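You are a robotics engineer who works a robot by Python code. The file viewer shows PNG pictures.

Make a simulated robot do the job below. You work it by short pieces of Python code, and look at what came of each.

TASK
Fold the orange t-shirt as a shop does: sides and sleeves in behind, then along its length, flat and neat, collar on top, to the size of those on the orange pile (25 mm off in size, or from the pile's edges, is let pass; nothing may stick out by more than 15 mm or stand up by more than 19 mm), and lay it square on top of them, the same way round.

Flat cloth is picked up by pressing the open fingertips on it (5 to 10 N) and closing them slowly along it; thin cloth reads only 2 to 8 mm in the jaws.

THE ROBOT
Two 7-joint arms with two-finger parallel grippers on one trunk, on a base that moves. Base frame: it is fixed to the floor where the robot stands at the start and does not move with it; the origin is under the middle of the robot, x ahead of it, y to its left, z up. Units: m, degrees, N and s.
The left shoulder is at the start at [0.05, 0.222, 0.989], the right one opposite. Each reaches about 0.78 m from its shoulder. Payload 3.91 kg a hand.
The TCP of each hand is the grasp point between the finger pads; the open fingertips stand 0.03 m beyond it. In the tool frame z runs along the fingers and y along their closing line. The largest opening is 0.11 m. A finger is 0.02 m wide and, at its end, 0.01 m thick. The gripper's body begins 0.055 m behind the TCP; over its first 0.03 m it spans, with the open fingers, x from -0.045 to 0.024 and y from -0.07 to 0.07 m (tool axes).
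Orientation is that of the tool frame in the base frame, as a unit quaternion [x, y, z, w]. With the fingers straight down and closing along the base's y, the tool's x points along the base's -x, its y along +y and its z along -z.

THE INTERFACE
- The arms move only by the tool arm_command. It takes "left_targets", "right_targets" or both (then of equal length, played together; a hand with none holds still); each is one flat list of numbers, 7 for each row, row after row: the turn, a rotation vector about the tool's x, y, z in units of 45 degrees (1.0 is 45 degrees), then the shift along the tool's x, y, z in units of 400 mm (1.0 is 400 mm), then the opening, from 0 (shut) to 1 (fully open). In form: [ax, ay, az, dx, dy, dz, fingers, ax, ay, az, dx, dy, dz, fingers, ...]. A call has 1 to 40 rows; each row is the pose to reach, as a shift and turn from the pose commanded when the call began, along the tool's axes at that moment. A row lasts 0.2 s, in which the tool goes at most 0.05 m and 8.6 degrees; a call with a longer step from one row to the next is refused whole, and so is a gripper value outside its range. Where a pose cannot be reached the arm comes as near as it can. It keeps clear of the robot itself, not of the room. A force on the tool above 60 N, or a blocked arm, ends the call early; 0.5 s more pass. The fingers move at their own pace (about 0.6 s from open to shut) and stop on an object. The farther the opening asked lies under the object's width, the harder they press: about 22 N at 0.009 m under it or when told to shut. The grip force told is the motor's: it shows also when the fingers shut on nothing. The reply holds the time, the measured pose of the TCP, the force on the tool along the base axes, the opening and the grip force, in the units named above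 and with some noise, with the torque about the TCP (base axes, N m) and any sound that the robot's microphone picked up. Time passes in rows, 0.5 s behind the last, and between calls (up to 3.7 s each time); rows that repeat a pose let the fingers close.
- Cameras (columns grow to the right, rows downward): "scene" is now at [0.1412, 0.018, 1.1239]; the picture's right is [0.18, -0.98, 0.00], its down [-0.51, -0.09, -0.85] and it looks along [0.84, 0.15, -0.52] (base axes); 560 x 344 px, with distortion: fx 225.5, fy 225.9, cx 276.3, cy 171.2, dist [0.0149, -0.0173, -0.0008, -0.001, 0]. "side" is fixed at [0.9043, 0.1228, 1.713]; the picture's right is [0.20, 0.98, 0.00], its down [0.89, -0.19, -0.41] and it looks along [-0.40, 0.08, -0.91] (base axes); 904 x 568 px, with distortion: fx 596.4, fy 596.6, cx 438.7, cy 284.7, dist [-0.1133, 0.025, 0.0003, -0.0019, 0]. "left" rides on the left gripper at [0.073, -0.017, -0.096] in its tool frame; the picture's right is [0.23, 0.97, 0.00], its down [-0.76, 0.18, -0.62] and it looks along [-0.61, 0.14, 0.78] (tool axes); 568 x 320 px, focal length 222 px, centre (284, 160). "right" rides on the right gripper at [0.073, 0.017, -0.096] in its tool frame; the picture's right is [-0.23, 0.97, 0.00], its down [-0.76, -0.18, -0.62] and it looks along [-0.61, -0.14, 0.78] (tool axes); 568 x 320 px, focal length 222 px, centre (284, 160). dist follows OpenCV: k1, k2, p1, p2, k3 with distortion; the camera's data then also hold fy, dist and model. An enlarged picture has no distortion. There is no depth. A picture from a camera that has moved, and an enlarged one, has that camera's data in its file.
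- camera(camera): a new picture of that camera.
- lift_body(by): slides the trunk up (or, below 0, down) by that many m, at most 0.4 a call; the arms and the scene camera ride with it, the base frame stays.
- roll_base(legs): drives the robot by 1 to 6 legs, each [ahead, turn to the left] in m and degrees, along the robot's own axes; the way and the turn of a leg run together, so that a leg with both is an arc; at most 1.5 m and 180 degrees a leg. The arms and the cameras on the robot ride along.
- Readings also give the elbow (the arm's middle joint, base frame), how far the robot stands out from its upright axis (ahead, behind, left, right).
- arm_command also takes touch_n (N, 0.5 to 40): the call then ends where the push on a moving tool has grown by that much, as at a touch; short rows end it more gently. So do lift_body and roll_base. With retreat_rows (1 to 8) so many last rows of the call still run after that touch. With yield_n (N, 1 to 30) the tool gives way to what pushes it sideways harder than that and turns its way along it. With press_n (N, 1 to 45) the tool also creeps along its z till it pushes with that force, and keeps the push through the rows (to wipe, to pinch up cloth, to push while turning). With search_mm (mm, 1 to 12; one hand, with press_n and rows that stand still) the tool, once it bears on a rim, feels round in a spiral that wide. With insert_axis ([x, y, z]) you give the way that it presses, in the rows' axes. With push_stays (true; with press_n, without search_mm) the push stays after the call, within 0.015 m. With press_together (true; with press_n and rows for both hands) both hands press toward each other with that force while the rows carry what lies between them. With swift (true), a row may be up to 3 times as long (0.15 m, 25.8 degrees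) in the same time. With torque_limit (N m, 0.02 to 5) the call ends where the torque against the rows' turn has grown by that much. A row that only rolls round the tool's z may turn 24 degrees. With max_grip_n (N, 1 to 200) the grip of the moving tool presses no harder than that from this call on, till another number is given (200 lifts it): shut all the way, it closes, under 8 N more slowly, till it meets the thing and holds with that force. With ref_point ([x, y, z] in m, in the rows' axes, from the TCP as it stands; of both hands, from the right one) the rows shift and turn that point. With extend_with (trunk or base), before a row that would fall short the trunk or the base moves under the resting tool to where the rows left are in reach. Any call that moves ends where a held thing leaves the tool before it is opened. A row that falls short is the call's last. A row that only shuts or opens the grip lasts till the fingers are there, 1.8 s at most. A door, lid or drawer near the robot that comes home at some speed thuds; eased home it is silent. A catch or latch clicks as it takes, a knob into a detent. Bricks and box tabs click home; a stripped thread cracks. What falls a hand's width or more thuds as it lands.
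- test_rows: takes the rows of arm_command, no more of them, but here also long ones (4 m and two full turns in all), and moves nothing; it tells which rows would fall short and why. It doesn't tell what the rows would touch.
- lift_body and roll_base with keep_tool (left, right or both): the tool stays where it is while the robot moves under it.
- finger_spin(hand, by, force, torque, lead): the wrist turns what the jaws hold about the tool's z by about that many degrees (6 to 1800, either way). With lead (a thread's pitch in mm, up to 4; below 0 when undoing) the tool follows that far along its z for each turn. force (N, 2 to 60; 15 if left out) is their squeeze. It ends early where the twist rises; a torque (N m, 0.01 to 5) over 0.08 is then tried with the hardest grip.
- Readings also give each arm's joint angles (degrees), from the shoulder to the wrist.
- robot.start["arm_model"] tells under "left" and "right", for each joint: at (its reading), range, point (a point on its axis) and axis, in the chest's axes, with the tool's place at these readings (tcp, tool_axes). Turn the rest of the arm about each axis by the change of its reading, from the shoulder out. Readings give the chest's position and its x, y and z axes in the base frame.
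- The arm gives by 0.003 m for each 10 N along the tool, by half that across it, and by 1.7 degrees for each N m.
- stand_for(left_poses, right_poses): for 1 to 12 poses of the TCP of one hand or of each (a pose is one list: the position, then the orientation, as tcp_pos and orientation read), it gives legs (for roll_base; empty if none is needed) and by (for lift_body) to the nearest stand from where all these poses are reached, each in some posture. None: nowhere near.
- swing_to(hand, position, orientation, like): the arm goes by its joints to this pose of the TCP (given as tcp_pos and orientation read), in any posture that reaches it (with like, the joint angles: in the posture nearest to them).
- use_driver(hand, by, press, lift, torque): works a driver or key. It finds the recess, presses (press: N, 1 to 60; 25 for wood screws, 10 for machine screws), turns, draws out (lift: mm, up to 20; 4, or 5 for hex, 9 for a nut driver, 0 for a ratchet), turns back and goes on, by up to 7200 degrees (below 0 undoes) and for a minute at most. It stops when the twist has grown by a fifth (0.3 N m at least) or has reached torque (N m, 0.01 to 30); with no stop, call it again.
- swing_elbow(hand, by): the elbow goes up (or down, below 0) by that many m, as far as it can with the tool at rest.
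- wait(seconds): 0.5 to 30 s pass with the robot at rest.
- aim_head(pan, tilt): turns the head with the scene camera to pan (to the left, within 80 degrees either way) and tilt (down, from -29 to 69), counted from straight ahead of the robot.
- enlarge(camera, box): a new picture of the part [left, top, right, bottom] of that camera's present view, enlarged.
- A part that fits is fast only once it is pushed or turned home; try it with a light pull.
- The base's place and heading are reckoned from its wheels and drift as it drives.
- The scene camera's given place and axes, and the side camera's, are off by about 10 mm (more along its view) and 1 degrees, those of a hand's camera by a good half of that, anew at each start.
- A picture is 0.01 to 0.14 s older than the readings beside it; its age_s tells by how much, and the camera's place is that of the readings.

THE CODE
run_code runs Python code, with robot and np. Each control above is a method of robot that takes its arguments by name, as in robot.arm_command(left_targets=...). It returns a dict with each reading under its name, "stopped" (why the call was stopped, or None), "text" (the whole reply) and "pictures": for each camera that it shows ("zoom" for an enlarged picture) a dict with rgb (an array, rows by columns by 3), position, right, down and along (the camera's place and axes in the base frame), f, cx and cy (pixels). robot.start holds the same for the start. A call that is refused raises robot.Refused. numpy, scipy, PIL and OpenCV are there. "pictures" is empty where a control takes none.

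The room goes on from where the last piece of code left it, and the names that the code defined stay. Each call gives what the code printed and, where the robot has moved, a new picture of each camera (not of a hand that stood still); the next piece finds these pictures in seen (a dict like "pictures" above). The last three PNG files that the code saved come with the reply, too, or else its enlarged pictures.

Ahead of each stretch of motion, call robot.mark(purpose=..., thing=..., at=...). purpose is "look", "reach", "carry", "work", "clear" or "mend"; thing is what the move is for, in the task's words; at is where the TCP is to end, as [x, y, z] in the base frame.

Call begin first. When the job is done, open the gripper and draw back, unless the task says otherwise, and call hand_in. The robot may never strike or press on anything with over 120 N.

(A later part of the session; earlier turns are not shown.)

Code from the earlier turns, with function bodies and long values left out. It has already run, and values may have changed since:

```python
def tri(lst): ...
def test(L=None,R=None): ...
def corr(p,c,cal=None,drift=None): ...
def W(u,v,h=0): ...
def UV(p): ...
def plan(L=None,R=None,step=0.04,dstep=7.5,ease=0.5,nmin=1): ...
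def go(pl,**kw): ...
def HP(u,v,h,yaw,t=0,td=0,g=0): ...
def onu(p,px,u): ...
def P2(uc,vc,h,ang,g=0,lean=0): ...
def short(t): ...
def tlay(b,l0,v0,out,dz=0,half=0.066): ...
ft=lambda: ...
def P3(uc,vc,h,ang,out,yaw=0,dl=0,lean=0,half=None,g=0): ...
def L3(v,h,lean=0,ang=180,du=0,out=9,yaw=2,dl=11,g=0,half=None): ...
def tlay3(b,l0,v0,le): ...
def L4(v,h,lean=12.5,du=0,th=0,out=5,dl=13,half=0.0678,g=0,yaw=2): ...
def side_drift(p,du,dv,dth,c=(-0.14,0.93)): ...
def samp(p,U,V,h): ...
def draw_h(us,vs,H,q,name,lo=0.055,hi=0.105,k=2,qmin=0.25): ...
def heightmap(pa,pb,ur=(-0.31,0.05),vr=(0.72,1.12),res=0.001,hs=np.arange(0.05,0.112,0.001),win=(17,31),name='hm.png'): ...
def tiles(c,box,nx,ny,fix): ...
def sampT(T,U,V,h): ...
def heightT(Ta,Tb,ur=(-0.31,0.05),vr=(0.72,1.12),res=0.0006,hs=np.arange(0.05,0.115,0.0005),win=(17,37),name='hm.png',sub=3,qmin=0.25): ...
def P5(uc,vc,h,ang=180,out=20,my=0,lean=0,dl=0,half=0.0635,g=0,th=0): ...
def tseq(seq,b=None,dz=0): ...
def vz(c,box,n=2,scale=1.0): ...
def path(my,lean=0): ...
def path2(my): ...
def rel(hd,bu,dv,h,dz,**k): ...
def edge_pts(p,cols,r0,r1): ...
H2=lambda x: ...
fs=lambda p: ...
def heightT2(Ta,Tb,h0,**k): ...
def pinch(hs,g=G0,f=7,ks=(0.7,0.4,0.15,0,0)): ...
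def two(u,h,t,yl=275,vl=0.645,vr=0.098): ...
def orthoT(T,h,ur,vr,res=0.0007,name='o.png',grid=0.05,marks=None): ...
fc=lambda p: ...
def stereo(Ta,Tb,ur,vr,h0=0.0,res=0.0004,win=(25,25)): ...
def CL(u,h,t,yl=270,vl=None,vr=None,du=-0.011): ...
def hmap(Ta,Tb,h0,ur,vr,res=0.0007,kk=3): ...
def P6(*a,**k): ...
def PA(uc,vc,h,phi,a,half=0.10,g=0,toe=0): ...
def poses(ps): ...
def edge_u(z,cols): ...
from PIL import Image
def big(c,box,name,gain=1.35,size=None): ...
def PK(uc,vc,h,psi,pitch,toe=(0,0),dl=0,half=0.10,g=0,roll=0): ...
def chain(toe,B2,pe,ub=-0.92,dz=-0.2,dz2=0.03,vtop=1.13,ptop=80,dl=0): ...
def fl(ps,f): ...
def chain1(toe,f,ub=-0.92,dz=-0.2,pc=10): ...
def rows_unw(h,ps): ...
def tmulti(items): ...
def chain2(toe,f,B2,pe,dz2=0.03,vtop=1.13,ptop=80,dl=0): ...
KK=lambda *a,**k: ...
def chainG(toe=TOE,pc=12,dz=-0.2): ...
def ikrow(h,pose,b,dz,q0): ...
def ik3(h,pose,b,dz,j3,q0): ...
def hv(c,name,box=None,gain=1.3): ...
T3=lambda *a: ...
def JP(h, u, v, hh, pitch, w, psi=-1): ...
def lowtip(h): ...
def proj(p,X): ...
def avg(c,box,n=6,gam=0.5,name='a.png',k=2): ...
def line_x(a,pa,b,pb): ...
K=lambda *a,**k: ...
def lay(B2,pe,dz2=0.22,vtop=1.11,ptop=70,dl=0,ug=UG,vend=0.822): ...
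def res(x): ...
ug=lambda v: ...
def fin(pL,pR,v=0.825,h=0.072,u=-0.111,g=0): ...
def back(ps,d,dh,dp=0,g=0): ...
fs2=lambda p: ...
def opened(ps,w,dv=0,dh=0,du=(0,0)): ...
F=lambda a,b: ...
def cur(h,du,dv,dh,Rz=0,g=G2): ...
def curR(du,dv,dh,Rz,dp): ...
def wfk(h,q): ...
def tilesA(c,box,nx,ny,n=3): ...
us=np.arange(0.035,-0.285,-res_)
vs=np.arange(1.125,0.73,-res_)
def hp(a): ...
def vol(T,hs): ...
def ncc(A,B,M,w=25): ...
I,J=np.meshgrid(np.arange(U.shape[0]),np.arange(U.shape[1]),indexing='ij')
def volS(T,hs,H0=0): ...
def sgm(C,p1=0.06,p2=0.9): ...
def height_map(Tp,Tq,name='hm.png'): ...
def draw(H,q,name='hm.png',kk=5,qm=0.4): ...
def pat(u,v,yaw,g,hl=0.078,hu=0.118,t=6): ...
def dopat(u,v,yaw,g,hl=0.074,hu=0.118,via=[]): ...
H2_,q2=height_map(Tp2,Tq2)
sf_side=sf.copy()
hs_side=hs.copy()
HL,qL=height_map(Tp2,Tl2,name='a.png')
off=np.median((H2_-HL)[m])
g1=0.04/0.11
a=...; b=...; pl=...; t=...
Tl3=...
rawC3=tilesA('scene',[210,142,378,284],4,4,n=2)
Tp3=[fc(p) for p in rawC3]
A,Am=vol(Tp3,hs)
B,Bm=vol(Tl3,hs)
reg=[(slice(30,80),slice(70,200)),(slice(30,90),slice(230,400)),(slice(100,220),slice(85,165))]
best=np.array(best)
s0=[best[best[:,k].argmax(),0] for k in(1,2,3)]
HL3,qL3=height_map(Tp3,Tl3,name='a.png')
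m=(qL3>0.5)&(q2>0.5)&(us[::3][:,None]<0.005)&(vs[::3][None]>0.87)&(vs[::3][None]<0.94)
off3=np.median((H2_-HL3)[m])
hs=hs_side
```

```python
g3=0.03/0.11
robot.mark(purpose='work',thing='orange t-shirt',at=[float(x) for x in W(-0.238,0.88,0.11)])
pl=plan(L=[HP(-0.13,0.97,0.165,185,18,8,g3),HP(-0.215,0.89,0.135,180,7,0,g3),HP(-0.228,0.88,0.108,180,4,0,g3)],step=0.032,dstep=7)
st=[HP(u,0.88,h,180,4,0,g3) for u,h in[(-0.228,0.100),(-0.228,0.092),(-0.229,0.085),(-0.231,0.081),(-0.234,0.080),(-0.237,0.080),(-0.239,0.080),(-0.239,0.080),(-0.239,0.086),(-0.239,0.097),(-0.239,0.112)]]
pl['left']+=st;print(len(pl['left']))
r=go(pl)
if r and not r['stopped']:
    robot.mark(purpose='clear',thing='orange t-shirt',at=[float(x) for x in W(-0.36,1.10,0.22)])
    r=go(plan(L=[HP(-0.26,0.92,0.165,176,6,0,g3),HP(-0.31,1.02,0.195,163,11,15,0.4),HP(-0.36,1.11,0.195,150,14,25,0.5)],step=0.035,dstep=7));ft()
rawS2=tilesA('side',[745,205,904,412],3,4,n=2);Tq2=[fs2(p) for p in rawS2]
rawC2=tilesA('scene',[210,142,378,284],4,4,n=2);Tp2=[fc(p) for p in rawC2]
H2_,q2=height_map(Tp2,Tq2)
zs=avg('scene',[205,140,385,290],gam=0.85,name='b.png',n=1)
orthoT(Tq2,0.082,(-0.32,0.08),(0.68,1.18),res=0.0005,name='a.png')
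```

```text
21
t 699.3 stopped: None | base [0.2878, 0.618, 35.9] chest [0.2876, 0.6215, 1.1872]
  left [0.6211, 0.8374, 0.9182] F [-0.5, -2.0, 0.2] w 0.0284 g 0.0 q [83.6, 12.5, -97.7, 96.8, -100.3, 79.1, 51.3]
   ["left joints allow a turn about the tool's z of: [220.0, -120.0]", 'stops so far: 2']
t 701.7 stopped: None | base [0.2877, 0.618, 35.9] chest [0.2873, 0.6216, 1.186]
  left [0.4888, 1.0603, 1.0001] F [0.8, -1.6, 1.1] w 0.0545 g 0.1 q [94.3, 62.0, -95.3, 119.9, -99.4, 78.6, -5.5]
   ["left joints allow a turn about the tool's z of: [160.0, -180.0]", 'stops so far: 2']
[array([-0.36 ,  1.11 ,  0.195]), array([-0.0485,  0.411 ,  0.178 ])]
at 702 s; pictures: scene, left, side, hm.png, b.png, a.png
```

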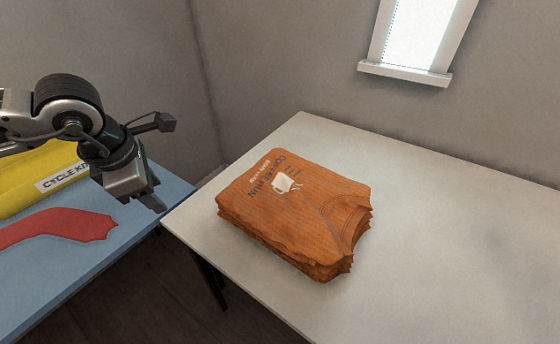

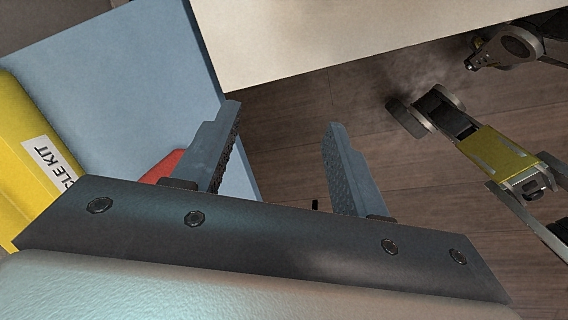

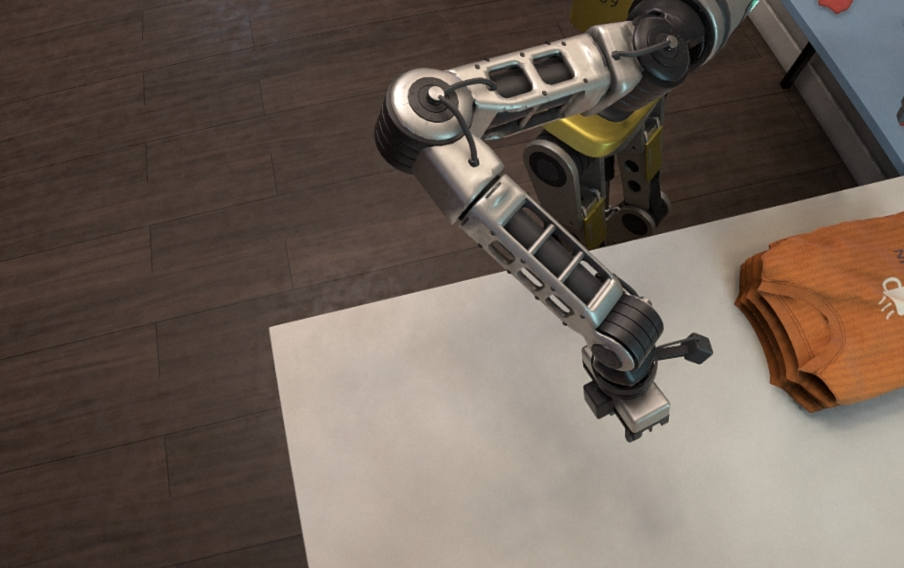

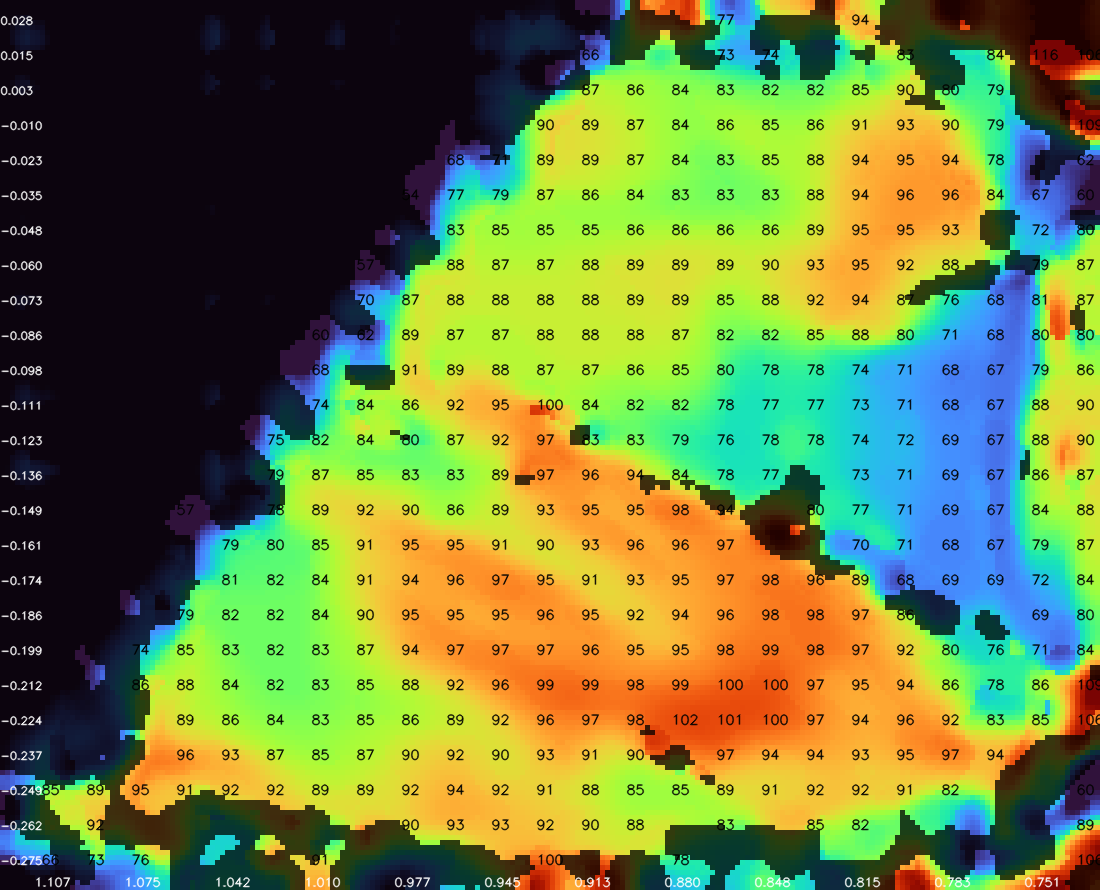

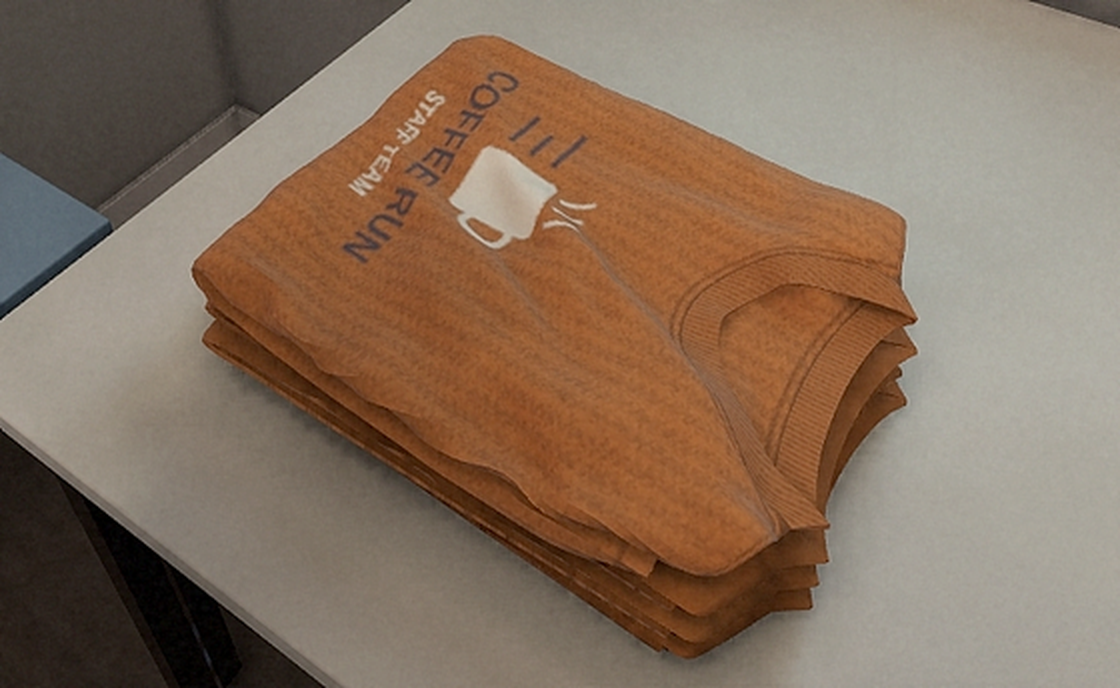

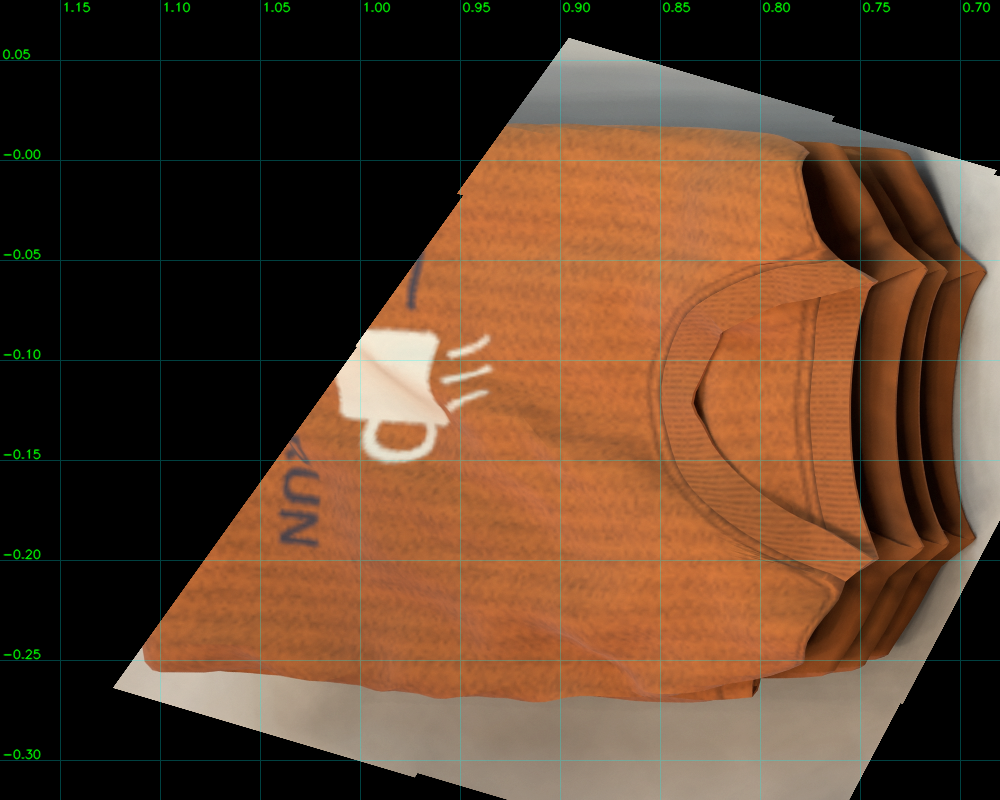

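```python
def avg2(c,box,name,fix,gam=0.6,k=2,n=3):
    ps=[robot.enlarge(camera=c,box=box)['pictures']['zoom'] for _ in range(n)]
    a=np.mean([p['rgb'].astype(float) for p in ps],0)/255
    im=Image.fromarray((np.clip(a,0,1)**gam*255).astype(np.uint8));im.resize((im.width*k,im.height*k),Image.LANCZOS).save(name);return fix(ps[0])
zc1=avg2('scene',[305,238,365,284],'a.png',fc)
zq1=avg2('side',[728,245,790,315],'b.png',fs2,k=1)
zc2=avg2('scene',[335,180,385,240],'c.png',fc)
```

```text
at 702 s; pictures: a.png, b.png, c.png
```

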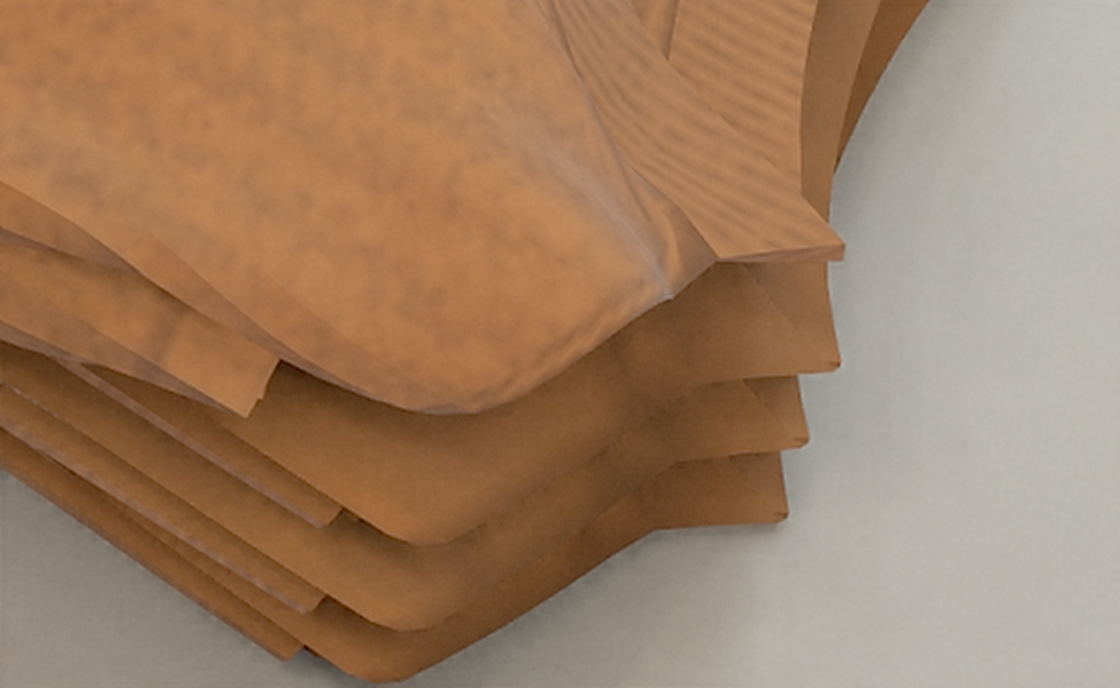

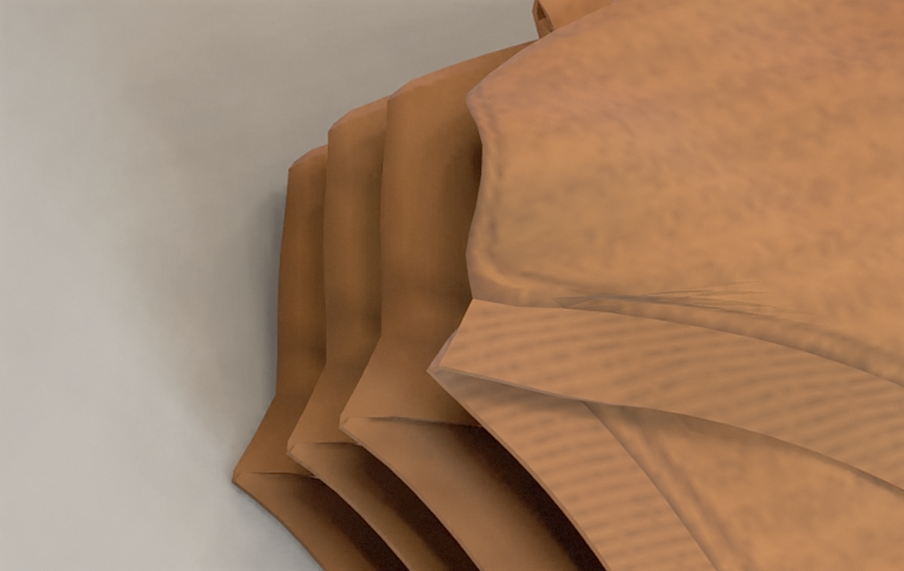

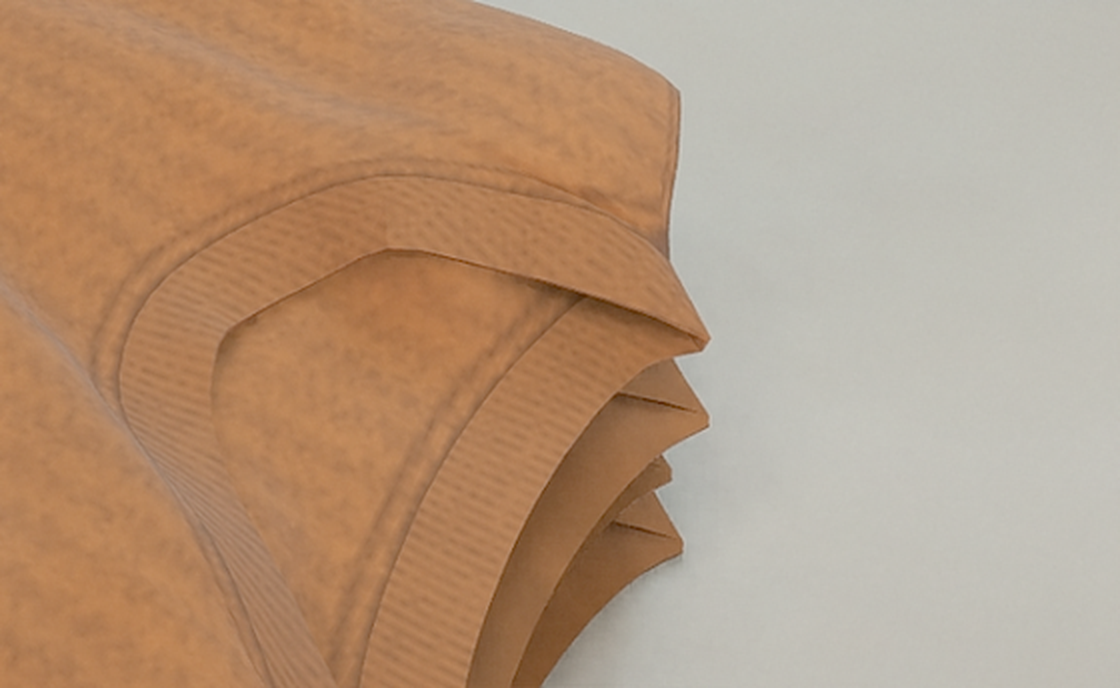

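```python
for nm,a,b in[('bottom',(786,518),(234,480)),('middle',(807,443),(288,450)),('top',(839,366),(340,426)),('mine',(844,252),(431,368))]:
    X,e_=tri([(zc1,H2(a)),(zq1,b)]);print(nm,np.round(UV(X),4),e_)
for nm,a,b in[('hem mine',(262,398),(536,14)),('neck seam mine',(716,262),(472,298))]:
    X,e_=tri([(zc1,H2(a)),(zq1,b)]);print(nm,np.round(UV(X),4),e_)
u3=us[::3][:,None];v3=vs[::3][None]
Hall=np.where(q2>0.55,H2_,np.where(qL>0.6,HL+off,np.where(qL3>0.62,HL3+off3,np.nan)))
m=np.isfinite(Hall)&(u3<0.008)&(u3>-0.25)&(v3>0.785)&(v3<1.08)
print(m.sum()/(((u3<0.008)&(u3>-0.25)&(v3>0.785)&(v3<1.08)).sum()),np.round(np.percentile(Hall[m],[5,25,50,75,95,99]),4))
mm=(q2>0.5)&(u3<-0.2)&(u3>-0.24)&(v3>0.83)&(v3<0.92);print('peak',np.round(np.percentile(H2_[mm],[99,100]),4))
orthoT(Tp2,0.085,(-0.32,0.08),(0.68,1.18),res=0.0005,name='a.png')
```

```text
bottom [-0.2053  0.7393  0.0094] [np.float64(0.0003), np.float64(0.0003)]
middle [-0.2035  0.7409  0.0294] [np.float64(0.0005), np.float64(0.0005)]
top [-0.2008  0.7413  0.0486] [np.float64(0.0006), np.float64(0.0006)]
mine [-0.2004  0.7467  0.0761] [np.float64(0.0007), np.float64(0.0007)]
hem mine [-0.2649  0.8056  0.0785] [np.float64(0.001), np.float64(0.001)]
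neck seam mine [-0.2118  0.7614  0.0769] [np.float64(0.0005), np.float64(0.0005)]
0.934134287661895 [0.0745 0.0835 0.0882 0.0935 0.0977 0.1005]
peak [0.1017 0.1018]
at 702 s; pictures: a.png
```

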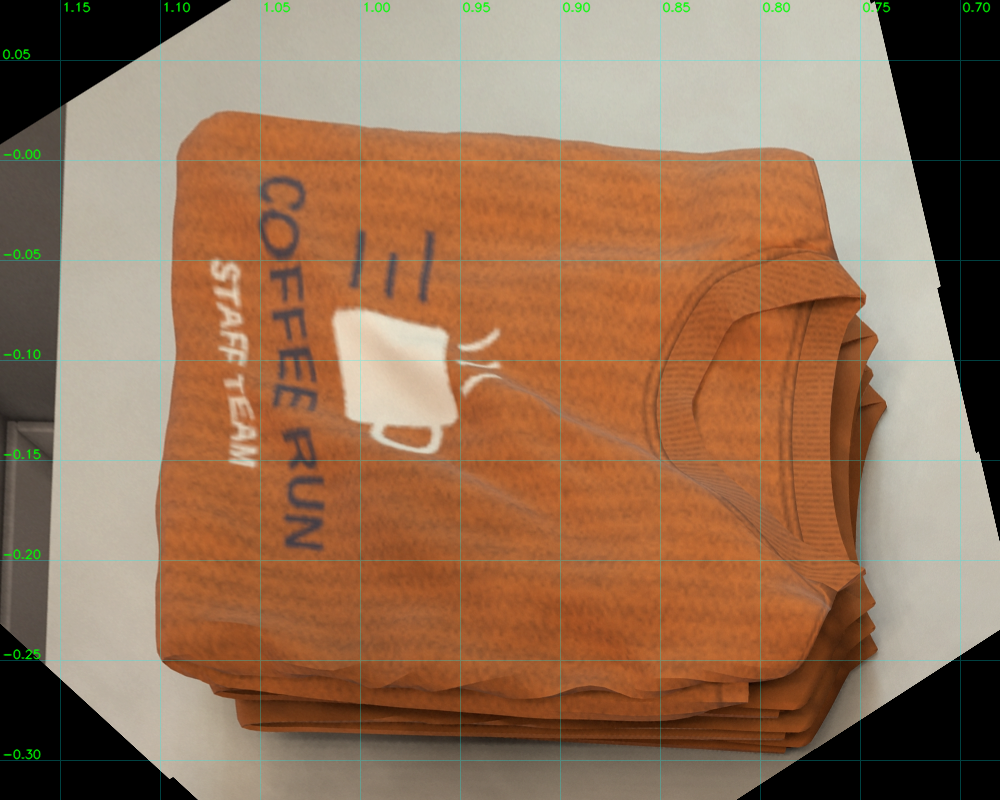

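Request:
hand_in()

```text
Handed in.
```

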